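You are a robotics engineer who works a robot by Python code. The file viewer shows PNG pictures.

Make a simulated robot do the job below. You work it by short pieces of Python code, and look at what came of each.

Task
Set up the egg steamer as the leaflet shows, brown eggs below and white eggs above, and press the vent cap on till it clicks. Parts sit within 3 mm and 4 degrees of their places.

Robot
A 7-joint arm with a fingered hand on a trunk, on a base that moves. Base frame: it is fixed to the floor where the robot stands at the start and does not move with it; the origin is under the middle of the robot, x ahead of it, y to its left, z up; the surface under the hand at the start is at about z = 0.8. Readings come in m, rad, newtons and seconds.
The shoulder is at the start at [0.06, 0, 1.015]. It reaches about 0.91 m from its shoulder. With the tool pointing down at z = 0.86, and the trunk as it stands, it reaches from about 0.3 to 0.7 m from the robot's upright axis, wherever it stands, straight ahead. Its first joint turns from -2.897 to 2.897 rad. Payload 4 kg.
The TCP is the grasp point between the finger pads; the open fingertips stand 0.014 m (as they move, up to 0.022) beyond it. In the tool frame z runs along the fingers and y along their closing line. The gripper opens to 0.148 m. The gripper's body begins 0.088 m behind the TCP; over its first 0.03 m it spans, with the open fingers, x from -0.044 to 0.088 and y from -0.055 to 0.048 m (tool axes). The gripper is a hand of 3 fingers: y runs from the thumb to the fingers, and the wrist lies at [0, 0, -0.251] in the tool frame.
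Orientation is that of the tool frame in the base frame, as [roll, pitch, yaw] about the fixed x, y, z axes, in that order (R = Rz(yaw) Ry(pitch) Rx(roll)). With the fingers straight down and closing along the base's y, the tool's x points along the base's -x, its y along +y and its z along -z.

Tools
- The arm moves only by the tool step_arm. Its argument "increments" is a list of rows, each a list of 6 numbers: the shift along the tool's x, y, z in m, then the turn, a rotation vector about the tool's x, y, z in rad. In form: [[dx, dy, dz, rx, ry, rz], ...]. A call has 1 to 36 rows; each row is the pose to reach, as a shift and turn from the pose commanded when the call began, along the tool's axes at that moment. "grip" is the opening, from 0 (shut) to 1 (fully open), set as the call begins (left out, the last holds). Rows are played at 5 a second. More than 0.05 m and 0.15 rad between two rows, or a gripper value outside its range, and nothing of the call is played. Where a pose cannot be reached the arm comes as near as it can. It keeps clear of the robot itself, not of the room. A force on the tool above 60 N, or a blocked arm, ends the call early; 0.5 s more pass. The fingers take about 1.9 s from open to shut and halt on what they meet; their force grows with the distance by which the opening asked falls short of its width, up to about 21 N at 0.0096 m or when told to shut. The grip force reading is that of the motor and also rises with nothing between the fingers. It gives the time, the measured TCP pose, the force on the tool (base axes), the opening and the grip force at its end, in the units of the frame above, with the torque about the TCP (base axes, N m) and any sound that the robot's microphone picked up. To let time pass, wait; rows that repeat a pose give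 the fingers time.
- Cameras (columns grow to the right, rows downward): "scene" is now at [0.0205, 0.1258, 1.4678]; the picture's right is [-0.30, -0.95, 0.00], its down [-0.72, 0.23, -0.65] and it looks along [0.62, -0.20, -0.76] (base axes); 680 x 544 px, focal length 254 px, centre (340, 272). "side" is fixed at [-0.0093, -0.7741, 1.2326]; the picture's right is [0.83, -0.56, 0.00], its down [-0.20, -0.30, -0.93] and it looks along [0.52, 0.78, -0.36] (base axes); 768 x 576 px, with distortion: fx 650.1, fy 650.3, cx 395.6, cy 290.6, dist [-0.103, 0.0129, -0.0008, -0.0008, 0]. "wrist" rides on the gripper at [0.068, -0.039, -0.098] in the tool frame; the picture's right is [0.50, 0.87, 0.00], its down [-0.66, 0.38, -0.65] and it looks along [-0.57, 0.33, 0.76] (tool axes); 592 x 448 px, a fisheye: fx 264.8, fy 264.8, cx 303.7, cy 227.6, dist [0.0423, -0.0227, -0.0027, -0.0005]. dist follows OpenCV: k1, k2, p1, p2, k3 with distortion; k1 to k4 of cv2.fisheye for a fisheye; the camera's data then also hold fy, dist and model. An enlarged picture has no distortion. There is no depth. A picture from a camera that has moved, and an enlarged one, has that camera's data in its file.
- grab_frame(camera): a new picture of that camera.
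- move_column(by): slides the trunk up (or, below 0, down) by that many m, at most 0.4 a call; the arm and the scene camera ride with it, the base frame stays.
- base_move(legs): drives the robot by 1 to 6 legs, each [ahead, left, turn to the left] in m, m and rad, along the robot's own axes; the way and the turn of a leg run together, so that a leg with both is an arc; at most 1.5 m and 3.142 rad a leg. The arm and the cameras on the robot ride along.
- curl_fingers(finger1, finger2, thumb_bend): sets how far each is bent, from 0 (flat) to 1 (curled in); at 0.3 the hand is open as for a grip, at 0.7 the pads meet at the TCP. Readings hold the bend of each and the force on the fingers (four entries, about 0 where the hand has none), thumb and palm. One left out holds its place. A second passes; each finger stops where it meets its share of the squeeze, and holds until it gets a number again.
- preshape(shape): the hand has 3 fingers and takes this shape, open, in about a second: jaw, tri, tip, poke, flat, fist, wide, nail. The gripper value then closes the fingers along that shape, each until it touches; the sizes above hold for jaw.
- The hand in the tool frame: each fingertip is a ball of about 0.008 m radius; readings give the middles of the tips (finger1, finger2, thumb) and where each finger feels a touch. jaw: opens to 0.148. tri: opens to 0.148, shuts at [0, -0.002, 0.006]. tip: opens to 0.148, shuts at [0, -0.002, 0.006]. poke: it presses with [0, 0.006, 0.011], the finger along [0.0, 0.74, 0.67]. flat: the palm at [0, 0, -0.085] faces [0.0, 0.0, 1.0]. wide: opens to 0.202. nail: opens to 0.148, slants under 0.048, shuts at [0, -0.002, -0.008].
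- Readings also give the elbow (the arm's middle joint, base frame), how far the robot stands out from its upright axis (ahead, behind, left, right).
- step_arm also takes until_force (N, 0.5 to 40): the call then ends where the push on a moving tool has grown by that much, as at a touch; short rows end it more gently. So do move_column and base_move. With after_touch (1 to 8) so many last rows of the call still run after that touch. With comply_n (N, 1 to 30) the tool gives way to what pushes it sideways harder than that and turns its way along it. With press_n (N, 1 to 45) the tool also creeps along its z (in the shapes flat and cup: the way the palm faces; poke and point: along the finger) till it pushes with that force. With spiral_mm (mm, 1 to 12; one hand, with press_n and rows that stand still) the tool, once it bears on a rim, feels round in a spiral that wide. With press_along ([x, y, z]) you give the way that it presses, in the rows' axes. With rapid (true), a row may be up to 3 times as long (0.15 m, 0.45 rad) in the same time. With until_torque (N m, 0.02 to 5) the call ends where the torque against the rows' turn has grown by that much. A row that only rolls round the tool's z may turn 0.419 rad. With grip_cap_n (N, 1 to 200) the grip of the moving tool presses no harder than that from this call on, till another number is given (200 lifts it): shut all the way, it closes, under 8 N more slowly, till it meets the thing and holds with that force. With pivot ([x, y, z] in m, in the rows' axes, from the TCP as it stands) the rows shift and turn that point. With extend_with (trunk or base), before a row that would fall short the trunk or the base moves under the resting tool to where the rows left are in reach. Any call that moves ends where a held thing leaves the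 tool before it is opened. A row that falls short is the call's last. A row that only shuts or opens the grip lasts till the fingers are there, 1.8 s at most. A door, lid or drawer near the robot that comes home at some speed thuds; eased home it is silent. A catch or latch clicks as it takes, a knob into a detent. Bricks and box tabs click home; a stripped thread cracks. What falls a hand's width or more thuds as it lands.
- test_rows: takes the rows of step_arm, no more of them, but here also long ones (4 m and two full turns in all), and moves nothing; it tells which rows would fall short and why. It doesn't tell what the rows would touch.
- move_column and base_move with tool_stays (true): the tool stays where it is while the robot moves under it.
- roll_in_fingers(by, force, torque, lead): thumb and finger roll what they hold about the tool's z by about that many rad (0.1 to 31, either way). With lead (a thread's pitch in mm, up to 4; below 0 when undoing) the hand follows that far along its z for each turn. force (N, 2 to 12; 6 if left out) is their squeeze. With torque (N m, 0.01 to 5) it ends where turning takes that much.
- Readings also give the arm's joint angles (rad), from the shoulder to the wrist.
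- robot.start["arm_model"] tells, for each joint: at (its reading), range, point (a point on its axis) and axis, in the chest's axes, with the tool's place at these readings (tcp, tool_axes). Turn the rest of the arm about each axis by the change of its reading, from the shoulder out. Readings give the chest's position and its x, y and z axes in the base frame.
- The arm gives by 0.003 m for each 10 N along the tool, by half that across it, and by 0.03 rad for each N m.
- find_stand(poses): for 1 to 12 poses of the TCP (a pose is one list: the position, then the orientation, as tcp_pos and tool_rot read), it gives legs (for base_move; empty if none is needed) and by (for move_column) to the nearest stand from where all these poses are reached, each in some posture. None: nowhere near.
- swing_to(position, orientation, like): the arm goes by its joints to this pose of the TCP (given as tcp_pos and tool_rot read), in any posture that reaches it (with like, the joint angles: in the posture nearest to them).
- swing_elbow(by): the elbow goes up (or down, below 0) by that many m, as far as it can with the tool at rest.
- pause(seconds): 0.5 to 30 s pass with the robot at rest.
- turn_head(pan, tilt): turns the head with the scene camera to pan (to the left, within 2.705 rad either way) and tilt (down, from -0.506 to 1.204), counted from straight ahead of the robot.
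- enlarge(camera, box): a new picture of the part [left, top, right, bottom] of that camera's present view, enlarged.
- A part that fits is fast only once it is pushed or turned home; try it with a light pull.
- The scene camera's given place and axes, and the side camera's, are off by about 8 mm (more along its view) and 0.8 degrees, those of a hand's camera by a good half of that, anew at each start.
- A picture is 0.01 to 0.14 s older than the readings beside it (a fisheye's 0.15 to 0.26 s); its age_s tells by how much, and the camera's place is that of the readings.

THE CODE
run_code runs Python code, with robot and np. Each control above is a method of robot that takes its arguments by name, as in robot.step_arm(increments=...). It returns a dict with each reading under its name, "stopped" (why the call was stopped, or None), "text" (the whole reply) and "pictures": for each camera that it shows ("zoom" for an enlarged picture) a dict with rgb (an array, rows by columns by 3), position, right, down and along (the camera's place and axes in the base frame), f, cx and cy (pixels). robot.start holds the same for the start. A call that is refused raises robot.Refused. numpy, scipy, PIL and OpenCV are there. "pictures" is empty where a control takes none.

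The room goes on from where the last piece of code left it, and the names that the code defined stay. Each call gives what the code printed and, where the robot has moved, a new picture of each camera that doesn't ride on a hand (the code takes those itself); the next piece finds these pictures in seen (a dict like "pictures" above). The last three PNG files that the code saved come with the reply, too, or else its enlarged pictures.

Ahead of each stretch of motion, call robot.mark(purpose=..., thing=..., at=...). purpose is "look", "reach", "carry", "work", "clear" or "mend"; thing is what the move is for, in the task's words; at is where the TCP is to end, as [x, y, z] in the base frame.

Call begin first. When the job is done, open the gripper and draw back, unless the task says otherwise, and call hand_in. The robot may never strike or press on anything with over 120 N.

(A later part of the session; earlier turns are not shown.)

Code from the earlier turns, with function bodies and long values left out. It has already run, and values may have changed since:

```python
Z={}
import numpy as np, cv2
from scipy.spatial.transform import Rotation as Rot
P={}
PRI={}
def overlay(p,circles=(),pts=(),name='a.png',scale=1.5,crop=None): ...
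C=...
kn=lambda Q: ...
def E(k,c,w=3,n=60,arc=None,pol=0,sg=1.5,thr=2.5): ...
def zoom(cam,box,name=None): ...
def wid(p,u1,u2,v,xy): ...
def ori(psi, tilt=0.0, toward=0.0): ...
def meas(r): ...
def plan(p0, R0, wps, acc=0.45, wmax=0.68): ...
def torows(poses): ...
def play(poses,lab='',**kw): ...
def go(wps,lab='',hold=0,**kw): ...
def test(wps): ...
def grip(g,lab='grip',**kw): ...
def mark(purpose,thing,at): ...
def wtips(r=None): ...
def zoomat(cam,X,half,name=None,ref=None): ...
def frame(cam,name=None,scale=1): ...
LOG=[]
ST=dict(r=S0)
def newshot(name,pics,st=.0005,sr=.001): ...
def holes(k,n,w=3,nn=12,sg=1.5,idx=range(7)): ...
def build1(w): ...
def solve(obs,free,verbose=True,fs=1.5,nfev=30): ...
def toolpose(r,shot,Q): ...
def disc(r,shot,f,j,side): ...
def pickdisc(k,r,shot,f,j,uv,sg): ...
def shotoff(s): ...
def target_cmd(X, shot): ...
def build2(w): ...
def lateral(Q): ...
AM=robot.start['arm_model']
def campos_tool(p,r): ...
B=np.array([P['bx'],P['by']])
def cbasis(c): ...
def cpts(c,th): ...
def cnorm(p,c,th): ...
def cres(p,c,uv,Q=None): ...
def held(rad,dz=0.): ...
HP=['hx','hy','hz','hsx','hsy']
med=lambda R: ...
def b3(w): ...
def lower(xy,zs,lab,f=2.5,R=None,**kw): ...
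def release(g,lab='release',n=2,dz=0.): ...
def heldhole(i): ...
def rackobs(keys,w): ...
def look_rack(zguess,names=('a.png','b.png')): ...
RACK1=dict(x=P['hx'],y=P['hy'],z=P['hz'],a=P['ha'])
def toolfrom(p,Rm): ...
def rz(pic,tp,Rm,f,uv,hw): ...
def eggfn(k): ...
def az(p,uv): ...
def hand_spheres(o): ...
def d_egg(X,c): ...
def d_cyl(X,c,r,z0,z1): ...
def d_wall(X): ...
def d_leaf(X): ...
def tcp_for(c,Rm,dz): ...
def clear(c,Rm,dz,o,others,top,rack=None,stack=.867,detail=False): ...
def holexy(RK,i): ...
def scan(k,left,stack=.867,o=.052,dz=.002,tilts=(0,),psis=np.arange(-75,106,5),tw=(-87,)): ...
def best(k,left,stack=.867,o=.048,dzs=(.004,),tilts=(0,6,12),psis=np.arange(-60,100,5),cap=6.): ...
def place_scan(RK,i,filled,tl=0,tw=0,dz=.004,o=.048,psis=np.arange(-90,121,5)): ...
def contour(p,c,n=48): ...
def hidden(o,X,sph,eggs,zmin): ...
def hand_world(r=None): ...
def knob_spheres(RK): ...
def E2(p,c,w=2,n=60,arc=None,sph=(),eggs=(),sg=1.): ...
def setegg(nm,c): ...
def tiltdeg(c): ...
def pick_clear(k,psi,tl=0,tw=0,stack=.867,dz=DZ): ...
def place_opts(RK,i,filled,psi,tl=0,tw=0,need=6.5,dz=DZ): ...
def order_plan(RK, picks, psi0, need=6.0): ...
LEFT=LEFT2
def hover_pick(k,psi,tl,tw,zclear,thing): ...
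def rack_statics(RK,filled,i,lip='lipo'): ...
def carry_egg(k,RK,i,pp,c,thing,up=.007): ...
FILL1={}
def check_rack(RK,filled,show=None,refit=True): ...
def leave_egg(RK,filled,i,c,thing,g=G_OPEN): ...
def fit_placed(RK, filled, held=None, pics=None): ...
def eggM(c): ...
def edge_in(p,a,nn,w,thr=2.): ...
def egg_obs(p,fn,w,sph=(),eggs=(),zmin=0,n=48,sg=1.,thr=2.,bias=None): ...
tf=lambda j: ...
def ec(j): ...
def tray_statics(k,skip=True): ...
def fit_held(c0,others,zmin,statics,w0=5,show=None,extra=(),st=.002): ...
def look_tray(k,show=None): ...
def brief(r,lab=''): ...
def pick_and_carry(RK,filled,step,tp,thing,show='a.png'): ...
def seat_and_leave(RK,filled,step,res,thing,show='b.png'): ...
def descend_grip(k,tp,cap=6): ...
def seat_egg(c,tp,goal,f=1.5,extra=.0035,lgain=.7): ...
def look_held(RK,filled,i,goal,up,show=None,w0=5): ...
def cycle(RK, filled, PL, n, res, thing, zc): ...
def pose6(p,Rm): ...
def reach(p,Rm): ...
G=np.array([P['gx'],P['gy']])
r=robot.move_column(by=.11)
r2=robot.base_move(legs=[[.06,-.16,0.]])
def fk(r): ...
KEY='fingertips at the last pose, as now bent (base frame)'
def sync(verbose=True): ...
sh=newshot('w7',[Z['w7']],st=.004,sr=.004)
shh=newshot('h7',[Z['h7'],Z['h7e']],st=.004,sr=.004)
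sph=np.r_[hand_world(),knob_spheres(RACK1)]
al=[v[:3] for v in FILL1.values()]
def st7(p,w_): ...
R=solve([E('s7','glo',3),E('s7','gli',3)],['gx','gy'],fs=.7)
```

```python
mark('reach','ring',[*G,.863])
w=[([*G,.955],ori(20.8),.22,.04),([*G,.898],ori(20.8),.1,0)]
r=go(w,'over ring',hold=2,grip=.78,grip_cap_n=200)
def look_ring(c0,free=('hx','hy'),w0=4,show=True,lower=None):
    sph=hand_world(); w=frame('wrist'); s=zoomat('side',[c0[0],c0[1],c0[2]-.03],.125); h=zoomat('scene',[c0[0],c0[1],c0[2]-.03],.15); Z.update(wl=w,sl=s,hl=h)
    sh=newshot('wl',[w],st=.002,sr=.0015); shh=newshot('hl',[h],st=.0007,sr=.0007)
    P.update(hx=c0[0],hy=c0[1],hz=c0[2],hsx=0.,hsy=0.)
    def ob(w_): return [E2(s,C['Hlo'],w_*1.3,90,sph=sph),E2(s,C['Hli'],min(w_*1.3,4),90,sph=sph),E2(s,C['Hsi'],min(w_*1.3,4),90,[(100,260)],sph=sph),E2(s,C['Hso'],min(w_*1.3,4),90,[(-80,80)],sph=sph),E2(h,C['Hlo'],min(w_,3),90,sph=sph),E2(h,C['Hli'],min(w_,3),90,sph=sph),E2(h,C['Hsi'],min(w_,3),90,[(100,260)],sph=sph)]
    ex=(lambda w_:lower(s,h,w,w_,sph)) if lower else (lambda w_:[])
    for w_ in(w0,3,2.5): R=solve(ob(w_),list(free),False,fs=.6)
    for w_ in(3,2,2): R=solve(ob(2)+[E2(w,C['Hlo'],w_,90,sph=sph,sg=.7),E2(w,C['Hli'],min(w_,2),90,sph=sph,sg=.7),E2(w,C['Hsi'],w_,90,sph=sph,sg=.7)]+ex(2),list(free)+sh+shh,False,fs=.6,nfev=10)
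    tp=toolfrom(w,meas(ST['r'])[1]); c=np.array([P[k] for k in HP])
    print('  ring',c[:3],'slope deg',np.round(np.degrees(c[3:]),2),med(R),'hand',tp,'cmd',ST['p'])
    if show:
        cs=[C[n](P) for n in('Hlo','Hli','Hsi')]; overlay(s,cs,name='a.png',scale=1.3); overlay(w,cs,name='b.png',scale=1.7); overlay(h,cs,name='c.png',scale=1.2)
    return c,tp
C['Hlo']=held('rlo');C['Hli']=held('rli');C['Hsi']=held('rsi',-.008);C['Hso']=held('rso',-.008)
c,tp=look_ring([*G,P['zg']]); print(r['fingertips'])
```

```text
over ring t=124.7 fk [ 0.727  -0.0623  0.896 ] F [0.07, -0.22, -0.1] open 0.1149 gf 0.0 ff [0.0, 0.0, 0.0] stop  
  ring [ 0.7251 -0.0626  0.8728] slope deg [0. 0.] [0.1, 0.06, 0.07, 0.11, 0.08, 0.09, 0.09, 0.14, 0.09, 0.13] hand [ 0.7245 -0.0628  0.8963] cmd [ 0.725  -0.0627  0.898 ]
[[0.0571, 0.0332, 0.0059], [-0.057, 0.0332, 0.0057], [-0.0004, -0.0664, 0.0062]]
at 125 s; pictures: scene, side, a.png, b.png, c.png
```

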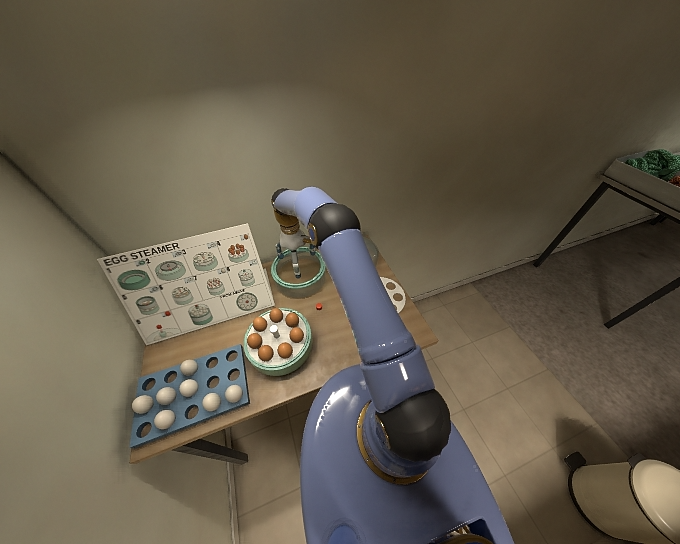

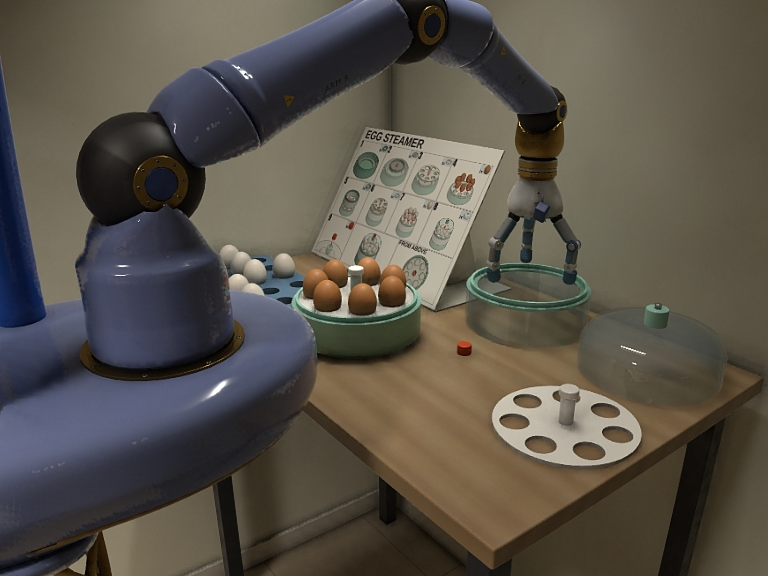

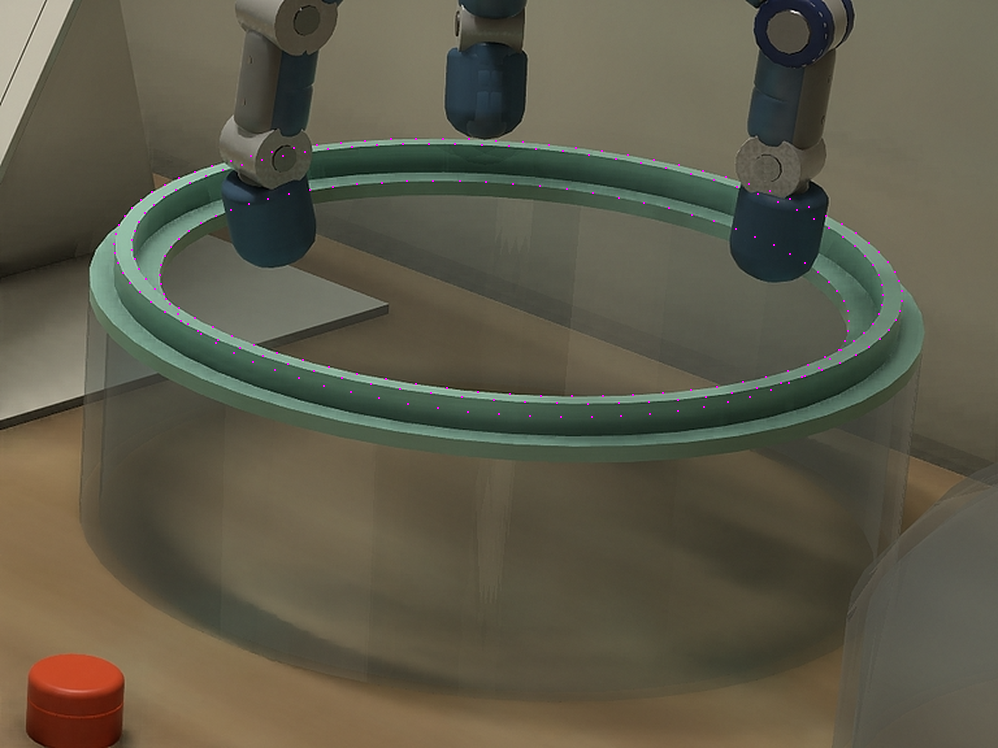

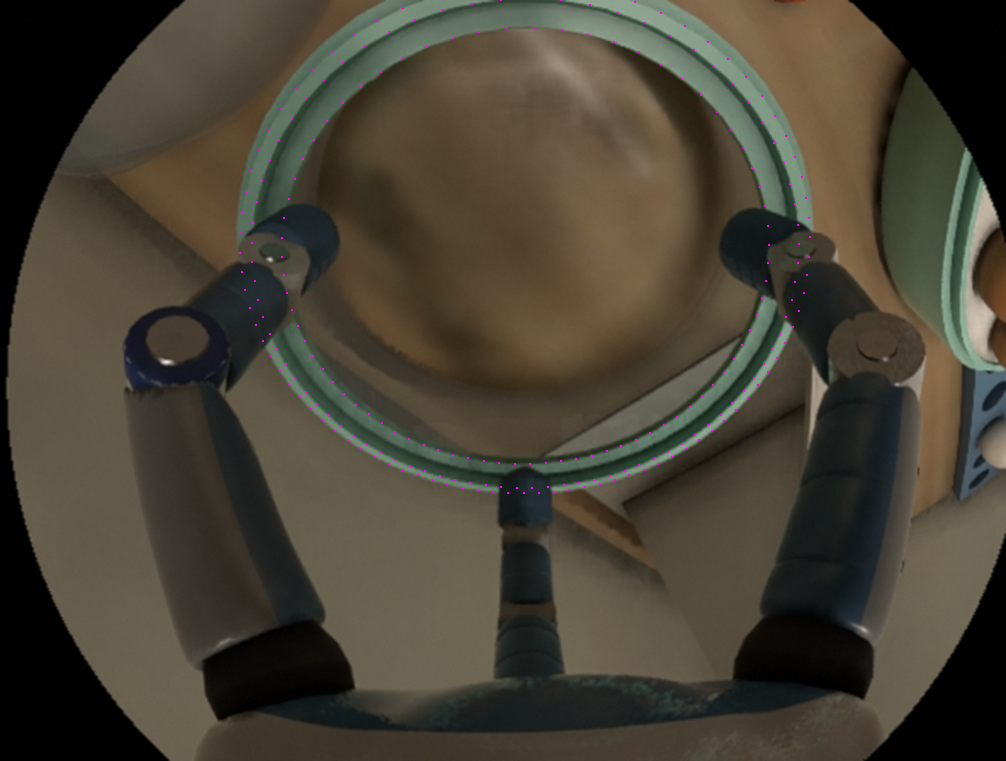

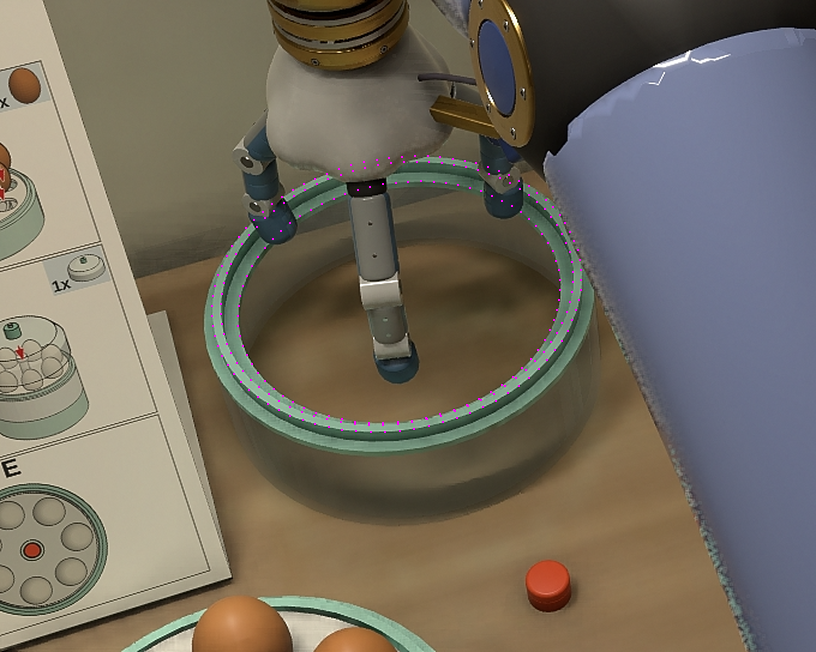

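```python
t=np.array([G[0]+.0004,G[1],.864])
r=go([(t,ST['R'],.08,0)],'down')
r=play([(t,ST['R'])],'spread',grip=1.0); print(r['text'])
c,tp=look_ring([*G,P['zg']],free=HP)
```

```text
down t=126.0 fk [ 0.7265 -0.0623  0.8639] F [0.4, -0.1, -0.9] open 0.1149 gf 0.1 ff [0.1, 0.1, 0.1] stop  
spread t=127.3 fk [ 0.7261 -0.0608  0.8645] F [-0.12, 0.26, 1.15] open 0.1447 gf 0.0 ff [5.5, 5.3, 7.1] stop  
t: 127.3
tcp_pos: [0.7252, -0.0615, 0.865]
tool_rot: [-3.141, 0.003, -2.779]
wrist_force: [-0.5, 1.2, 3.1]
mean force: [-0.12, 0.26, 1.15]
wrist_torque: [-0.01, -0.06, 0.04]
opening: 0.1447
grasp_force: 0.0
shape: jaw
bend: [0.33, 0.32, 0.31]
finger forces: [5.5, 5.3, 0.0, 0.0, 7.1, 0.0]
fingertips: [[0.0667, 0.0376, 0.008], [-0.0677, 0.0381, 0.0081], [-0.0003, -0.0782, 0.0072]]
touch: [[0.0733, 0.0413, 0.0039], [-0.0728, 0.0413, 0.0053], [0.0006, -0.0845, 0.0045]]
joint angles: [-0.077, 1.089, 0.171, 1.028, -0.175, 1.035, -1.686]
elbow: [0.4366, -0.1304, 1.249]
joints allow a turn about the tool's z of: [5.236, -1.571]
trunk travel left (down, up): [-0.56, 0.03]
robot x, y, heading: [0.062, -0.1581, 0.002]
stands out: [0.725, 0.342, 0.318, 0.298]
chest position: [0.063, -0.1601, 1.1242]
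chest axes: [[1.0, 0.0034, 0.0001], [-0.0034, 1.0, -0.0002], [-0.0001, 0.0002, 1.0]]
head pan, tilt: [-0.305, 0.864]
  ring [ 0.7246 -0.0622  0.8728] slope deg [-0.01  0.  ] [0.1, 0.06, 0.06, 0.09, 0.09, 0.13, 0.15, 0.29, 0.08, 0.09] hand [ 0.7245 -0.0622  0.8649] cmd [ 0.7254 -0.0627  0.864 ]
at 127 s; pictures: scene, side, a.png, b.png, c.png
```

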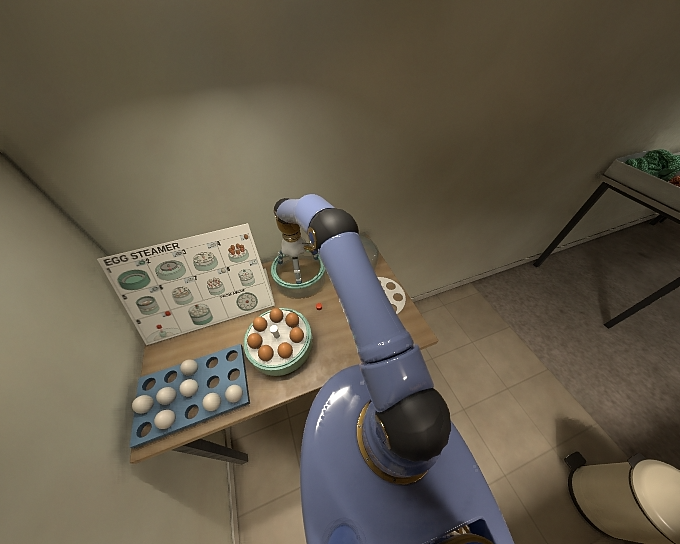

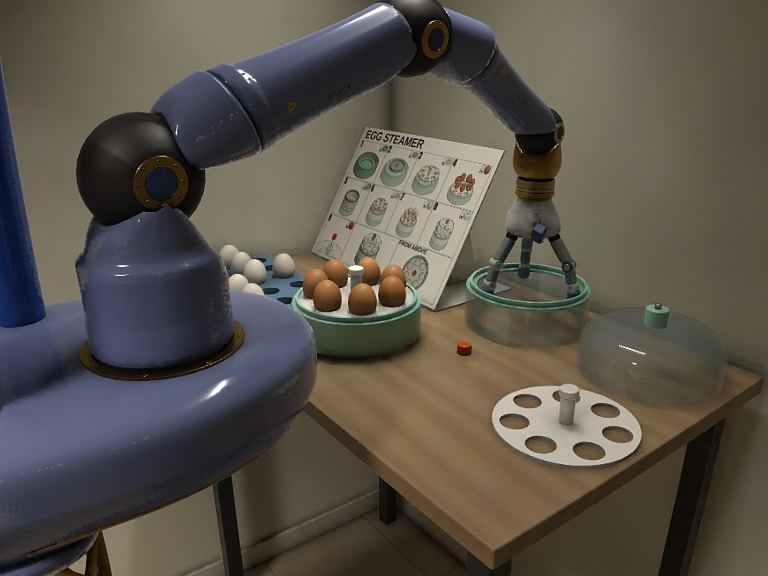

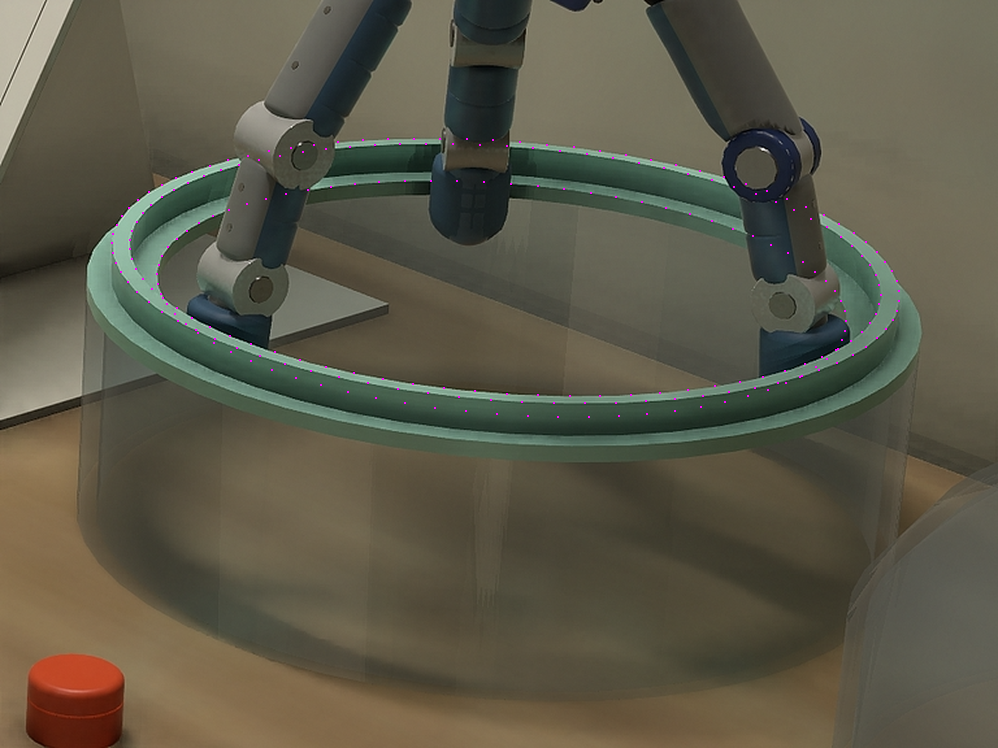

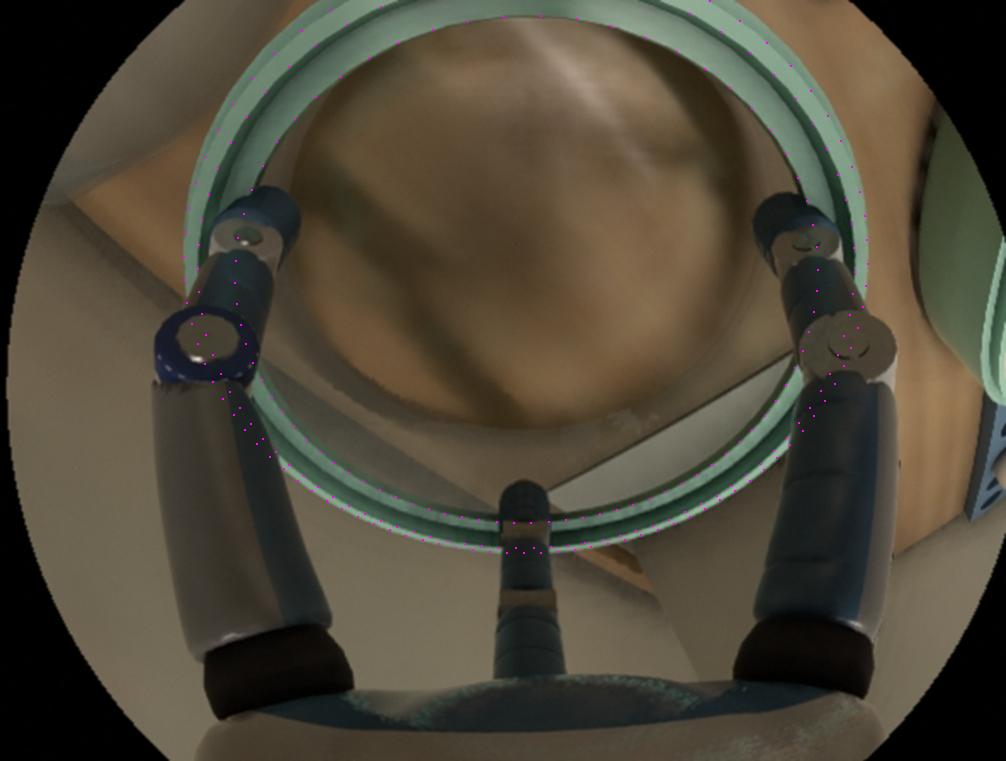

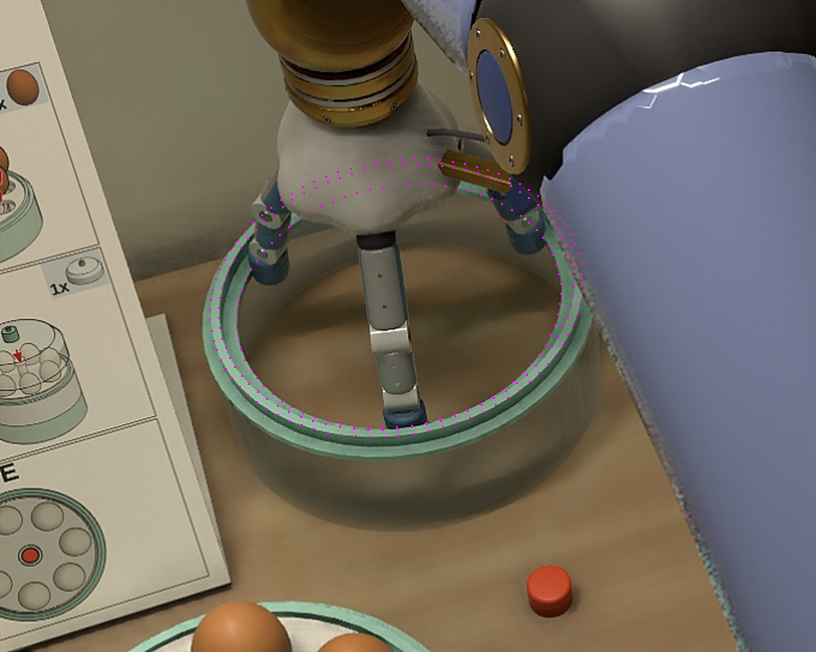

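```python
N0=len(LOG)-3
def fk(r):
    q=np.array(r['joint angles'])-AM['at']; p=np.array(AM['tcp'])
    for i in range(6,-1,-1):
        a=np.array(AM['axis'][i]); M=Rot.from_rotvec(a/np.linalg.norm(a)*q[i]).as_matrix(); c=np.array(AM['point'][i]); p=c+M@(p-c)
    L=[x for _,x in LOG[N0:]]+[r2]; L=[x for x in L if np.linalg.norm(np.array(x['chest position'])-r['chest position'])<.005] or [r]
    return np.mean([x['chest axes'] for x in L],0).T@p+np.mean([x['chest position'] for x in L],0)
mark('carry','ring',[*B,.922])
r=go([(ST['p']+[0,0,.015],ST['R'],.04,0)],'lift',hold=2); print([l for l in r['text'].split('\n') if l.startswith(('touch','fingertips'))])
c,tp=look_ring([P['hx'],P['hy'],P['zg']+.0135],free=HP,w0=6); print(c[:3]-tp)
```

```text
lift t=128.8 fk [ 0.7264 -0.0622  0.8776] F [-0.13, -0.07, -1.83] open 0.1453 gf 0.1 ff [13.7, 11.6, 9.6] stop  
['fingertips: [[0.0672, 0.0396, 0.0078], [-0.0676, 0.0398, 0.0062], [0.0007, -0.0759, 0.0081]]', 'touch: [[0.0727, 0.0427, 0.0037], [-0.0735, 0.0435, 0.0036], [-0.0015, -0.0825, 0.0048]]']
  ring [ 0.7248 -0.0612  0.8864] slope deg [-0.28  0.53] [0.09, 0.09, 0.06, 0.09, 0.1, 0.2, 0.1, 0.21, 0.12, 0.14] hand [ 0.725  -0.0622  0.8784] cmd [ 0.7254 -0.0627  0.879 ]
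[-0.0002  0.0011  0.008 ]
at 129 s; pictures: scene, side, a.png, b.png, c.png
```

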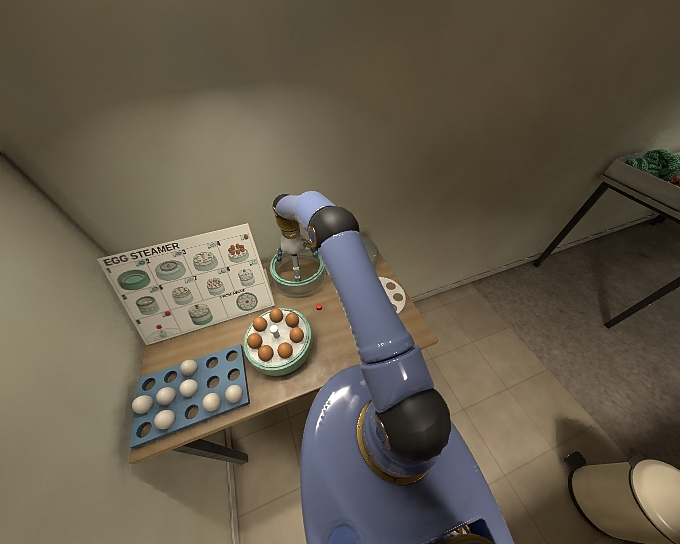

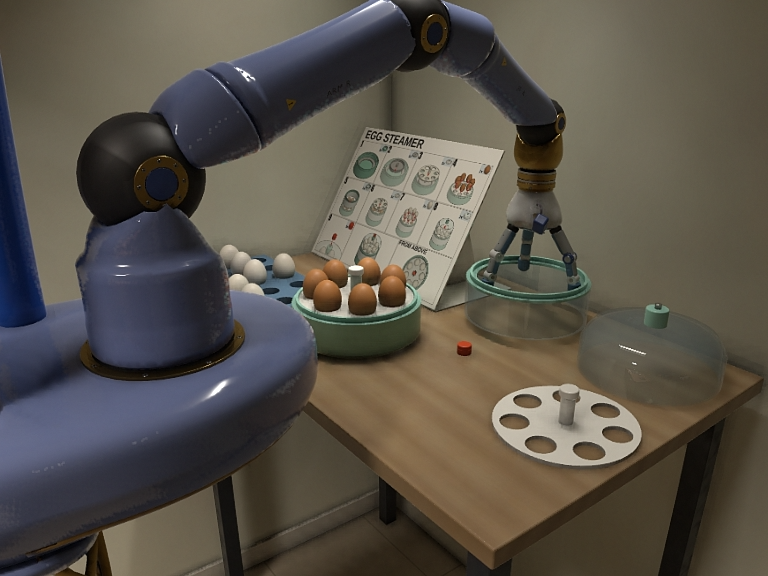

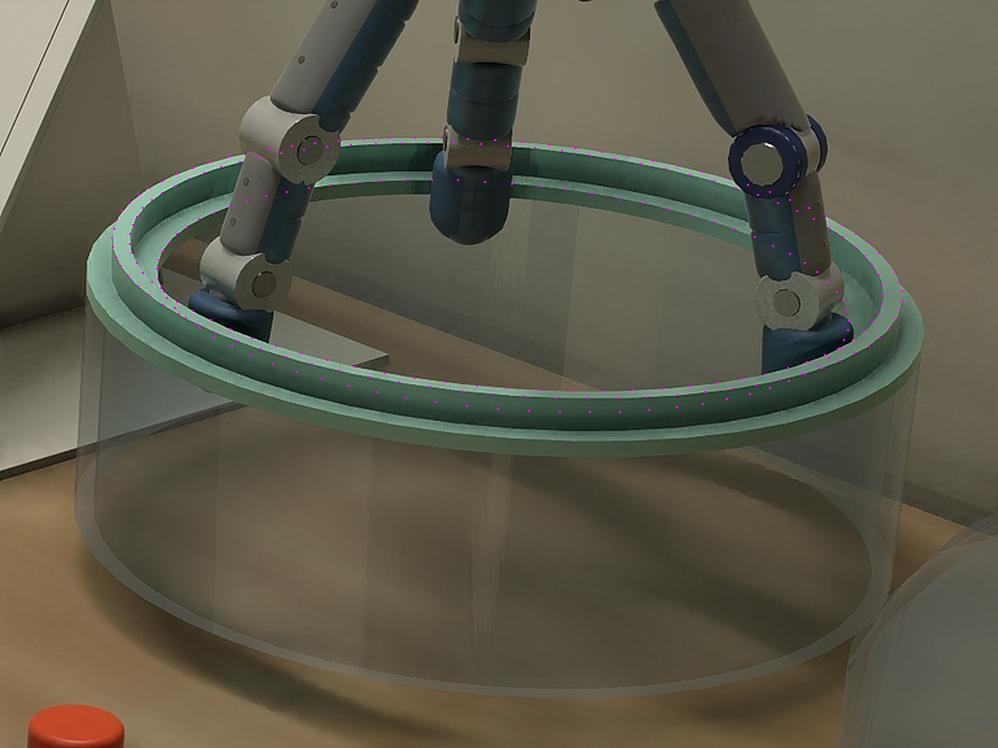

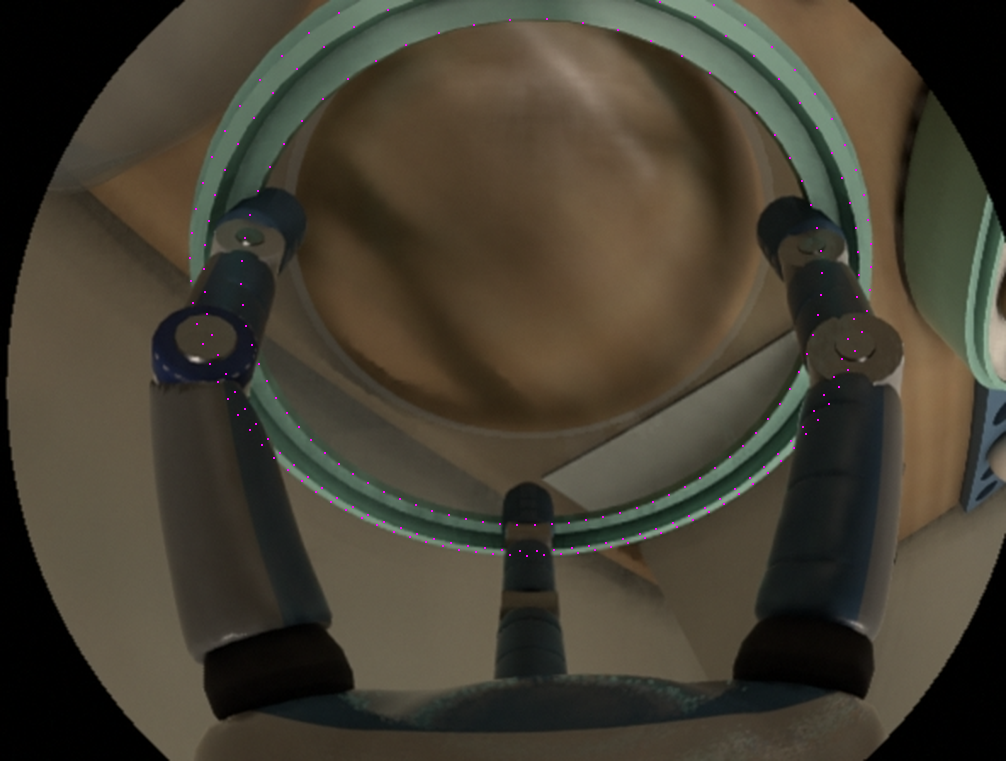

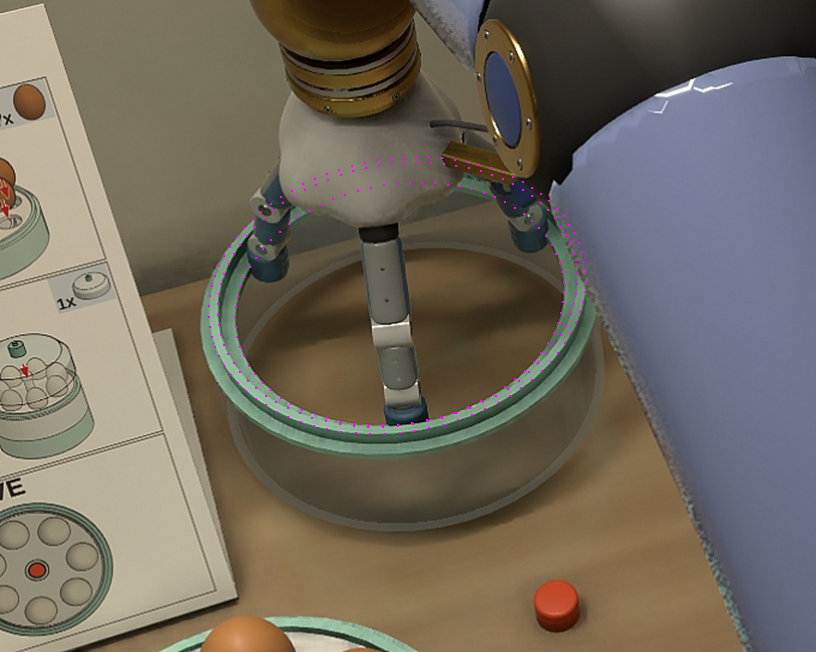

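```python
off=c[:3]-tp; p0=ST['p'].copy(); Rm=ST['R']; tb=B-off[:2]+[.0005,0]
w=[([p0[0]-.005,p0[1]-.002,1.0],Rm,.12,.05),([.575,-.05,1.0],Rm,.16,.05),([*tb,1.0],Rm,.14,.014),([*tb,.936],Rm,.06,0)]
test(w)
r=go(w,'carry ring',hold=2); print([l for l in r['text'].split('\n') if l.startswith(('touch','fingertips'))])
def low_base(s,h,w,w_,sph): return [E2(h,C['r2'],w_,sph=sph),E2(w,C['r2'],w_,sph=sph),E2(h,lambda Q:(Q['kx'],Q['ky'],Q['zk']-.001,.0108),w_,24,[(100,260)],sph=sph)]+[egg_obs(p,lambda Q,j=j:list(FILL1[j]),w_,sph,[FILL1[m][:3] for m in FILL1 if m!=j],.868,n=30) for j in FILL1 for p in(w,h)]
c,tp=look_ring([*B,fk(r)[2]+.008],free=HP,w0=6,lower=low_base); print(c[:3]-tp)
nb=np.array([-c[3],-c[4],1]); bot=c[:3]-.072*nb; print('bottom off mm',(bot[:2]-B)*1000,'z',bot[2])
```

```text
21 rows every row is in reach
fingertips at the last pose, as now bent (base frame): [[0.392, 0.066, 0.928], [0.517, 0.114, 0.929], [0.495, -0.018, 0.928]]
carry ring t=133.9 fk [0.4699 0.0533 0.9342] F [-0.13, -0.06, -1.94] open 0.1473 gf 0.1 ff [2.2, 2.2, 0.9] stop  
['fingertips: [[0.0695, 0.0412, 0.0055], [-0.0706, 0.0409, 0.0067], [0.0009, -0.0804, 0.0061]]', 'touch: [[0.0693, 0.0406, -0.0347], [-0.0707, 0.0389, -0.033], [-0.0008, -0.0887, 0.0019]]']
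  ring [0.4689 0.0539 0.9422] slope deg [-0.14  0.78] [1.09, 0.74, 0.79, 0.55, 1.14, 1.04, 0.74, 1.18, 1.46, 0.79, 0.42, 0.18, 0.07, 0.14, 0.11, 0.14, 0.18, 0.14, 0.18, 0.23, 0.32, 0.15, 0.1, 0.13, 0.13] hand [0.4684 0.0533 0.9352] cmd [0.4684 0.0527 0.936 ]
[0.0004 0.0007 0.007 ]
bottom off mm [1.0399 1.1794] z 0.8702416592999421
at 134 s; pictures: scene, side, a.png, b.png, c.png
```

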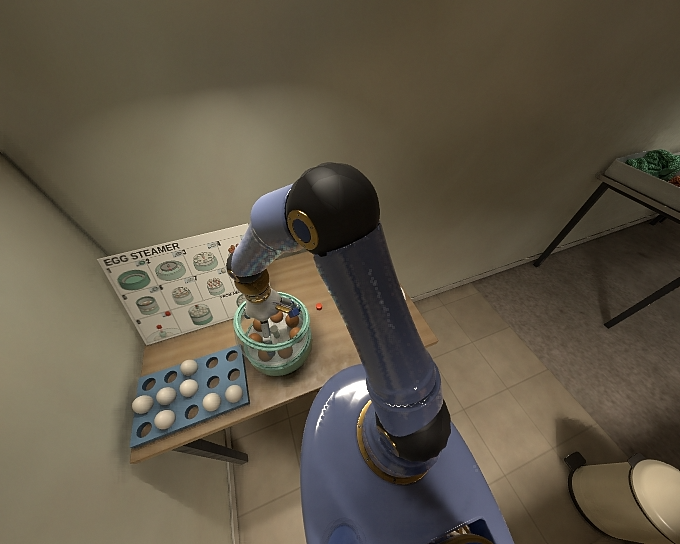

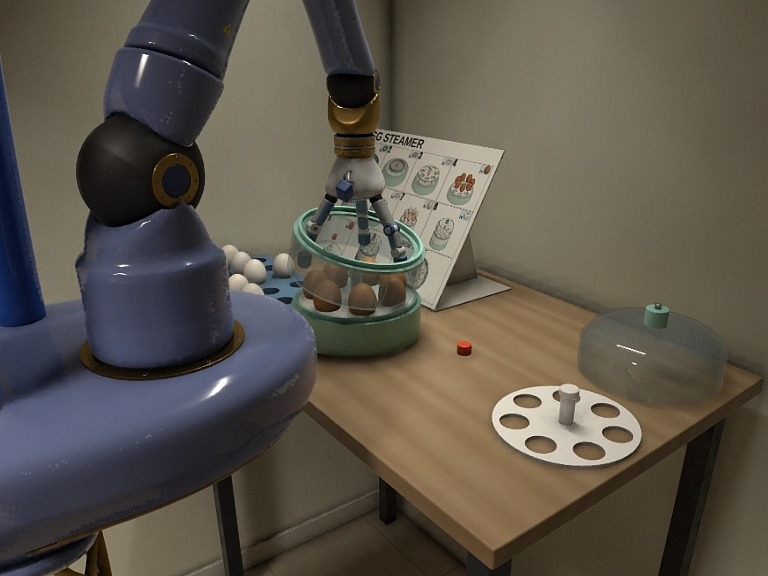

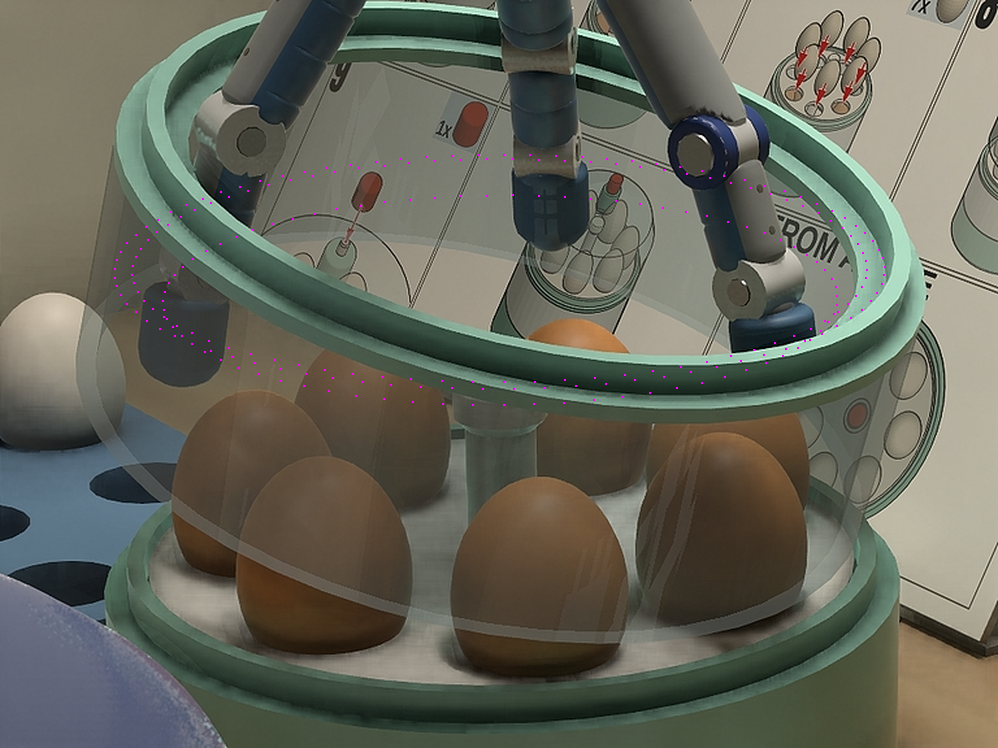

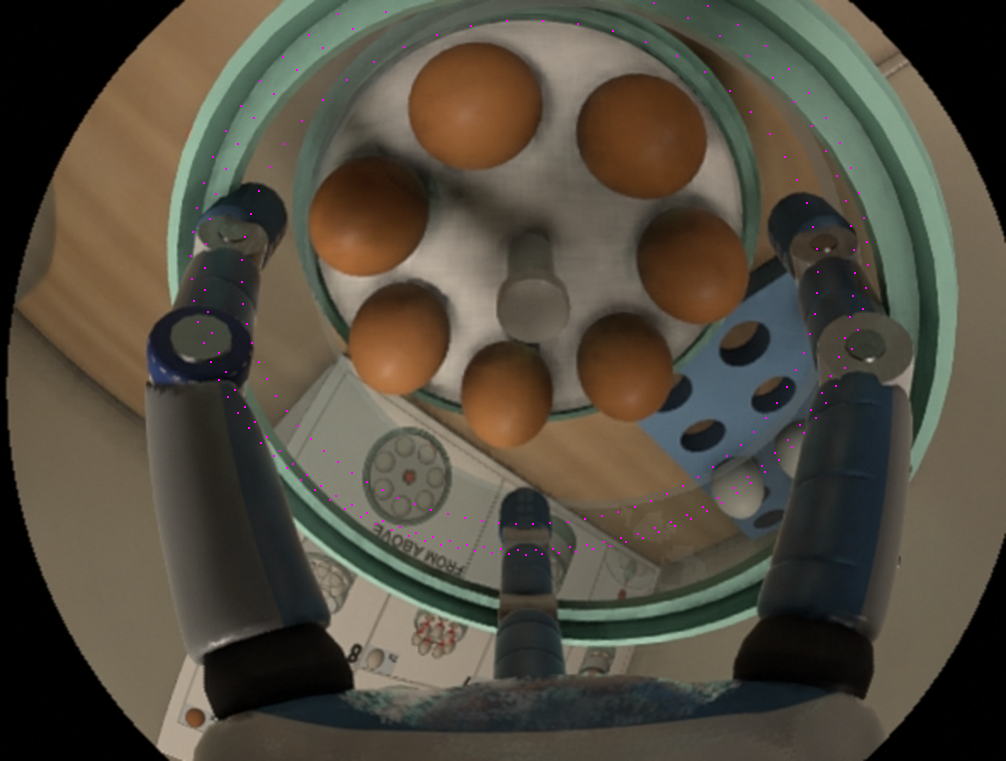

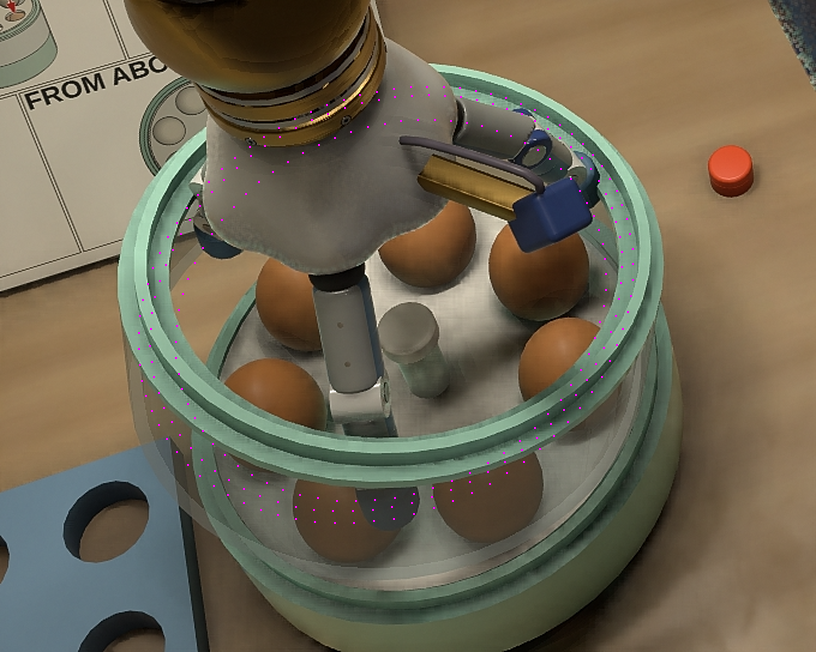

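```python
s,h,w=Z['sl'],Z['hl'],Z['wl']
for k_ in [x for x in P if x.startswith(('wl_','hl_'))]: P[k_]=0.
P.update(hx=B[0],hy=B[1]-.005,hz=.968,hsx=-.1,hsy=.26)
Om=[('c',s,C['Hlo'],np.array([(145,105),(380,4),(910,265),(640,362),(300,262)])/1.3,2),('c',h,C['Hlo'],np.array([(133,270),(420,456),(650,250),(480,82)])/1.2,2),('c',w,C['Hlo'],np.array([(170,260),(957,290),(600,645)])/1.7,2)]
R=solve(Om,HP,fs=30); print(R)
sph=hand_world(); sh=['wl_%d'%j for j in range(6)]; shh=['hl_%d'%j for j in range(6)]
def obr(w_): return [E2(s,C['Hlo'],w_*1.3,90,sph=sph),E2(s,C['Hli'],min(w_*1.3,4),90,sph=sph),E2(s,C['Hsi'],min(w_*1.3,4),90,[(100,260)],sph=sph),E2(h,C['Hlo'],min(w_,3),90,sph=sph),E2(h,C['Hli'],min(w_,3),90,sph=sph),E2(w,C['Hlo'],w_,90,sph=sph),E2(w,C['Hsi'],w_,90,sph=sph)]
def obe(w_): return [egg_obs(p,lambda Q,j=j:list(FILL1[j]),w_,sph,[FILL1[m][:3] for m in FILL1 if m!=j],.868,n=30) for j in FILL1 for p in(w,h)]
for w_ in(4,3,2): R=solve(obr(w_)+obe(2),HP+sh+shh,False,fs=.6,nfev=10)
c=np.array([P[k] for k in HP]); print(c,np.degrees(np.arctan(np.hypot(c[3],c[4]))),np.degrees(np.arctan2(c[4],c[3])),med(R)); tp=toolfrom(w,meas(ST['r'])[1]); print(tp)
C['Hbo']=held(.1012,-.072); C['Hbi']=held(.0965,-.072)
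cs=[C[n](P) for n in('Hlo','Hli','Hsi','Hbo','Hbi')]; overlay(s,cs,name='a.png',scale=1.4); overlay(w,cs,name='b.png',scale=1.7)
th=np.linspace(0,2*np.pi,360); W_=np.concatenate([cpts(held(.0965,-d)(P),th) for d in np.linspace(.012,.072,16)])
for j in FILL1: print(j,'wall-egg mm',round(d_egg(W_,FILL1[j][:3]).min()*1000,1))
bo=cpts(C['Hbo'](P),th); print('lowest',bo[np.argmin(bo[:,2])],'highest',bo[np.argmax(bo[:,2])])
F0={j:v.copy() for j,v in FILL1.items()}; fit_placed(RACK1,FILL1)
```

```text
hx=0.4726(0.4)  hy=0.0442(0.5)  hz=0.9668(0.4)  hsx=-0.1346(6.5)  hsy=0.2506(5.1)
[array([-1.1464, -2.2259, -0.9518,  0.1649,  2.9584]), array([ 1.157 , -3.616 , -1.2125,  4.0013]), array([-0.9575,  3.6915,  0.4646])]
[ 0.4724  0.0433  0.9678 -0.1146  0.2599] 15.85557604282272 113.79651790633008 [0.13, 0.11, 0.16, 0.15, 0.08, 0.24, 0.08, 0.21, 0.05, 0.15, 0.09, 0.15, 0.57, 0.15, 0.23, 0.28, 0.25, 0.13, 0.13, 0.12, 0.19]
[0.4685 0.0533 0.9351]
4 wall-egg mm 1.6
3 wall-egg mm 5.2
2 wall-egg mm 17.1
5 wall-egg mm 6.0
6 wall-egg mm 19.2
1 wall-egg mm 31.2
0 wall-egg mm 32.5
lowest [ 0.5041 -0.0277  0.8709] highest [0.4257 0.1506 0.9262]
  hole 4 off mm [-0.  -0.4  0.3] lean [-1.4 -1.5] [43, 14, 64] [0.17, 0.59, 0.15]
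  hole 3 off mm [-0.  -0.3  0.4] lean [ 1.2 -0.9] [45, 48, 71] [0.13, 0.69, 0.13]
  hole 2 off mm [-0.1 -0.1  0.6] lean [-0.4 -0. ] [45, 45, 72] [0.23, 0.58, 0.12]
  hole 5 off mm [ 0.1 -0.4 -0.1] lean [ 0.4 -0.3] [24, 21, 51] [0.5, 0.41, 0.16]
  hole 6 off mm [ 0.1 -0.4  0.5] lean [-0.2  1. ] [21, 20, 51] [0.23, 0.27, 0.15]
  hole 1 off mm [ 0.1 -0.2  0.4] lean [1.2 0.5] [36, 25, 55] [0.18, 0.43, 0.14]
  hole 0 off mm [ 0.2 -0.1  0.2] lean [-0.6 -0.1] [27, 39, 51] [1.16, 0.9, 0.13]
at 134 s; pictures: a.png, b.png
```

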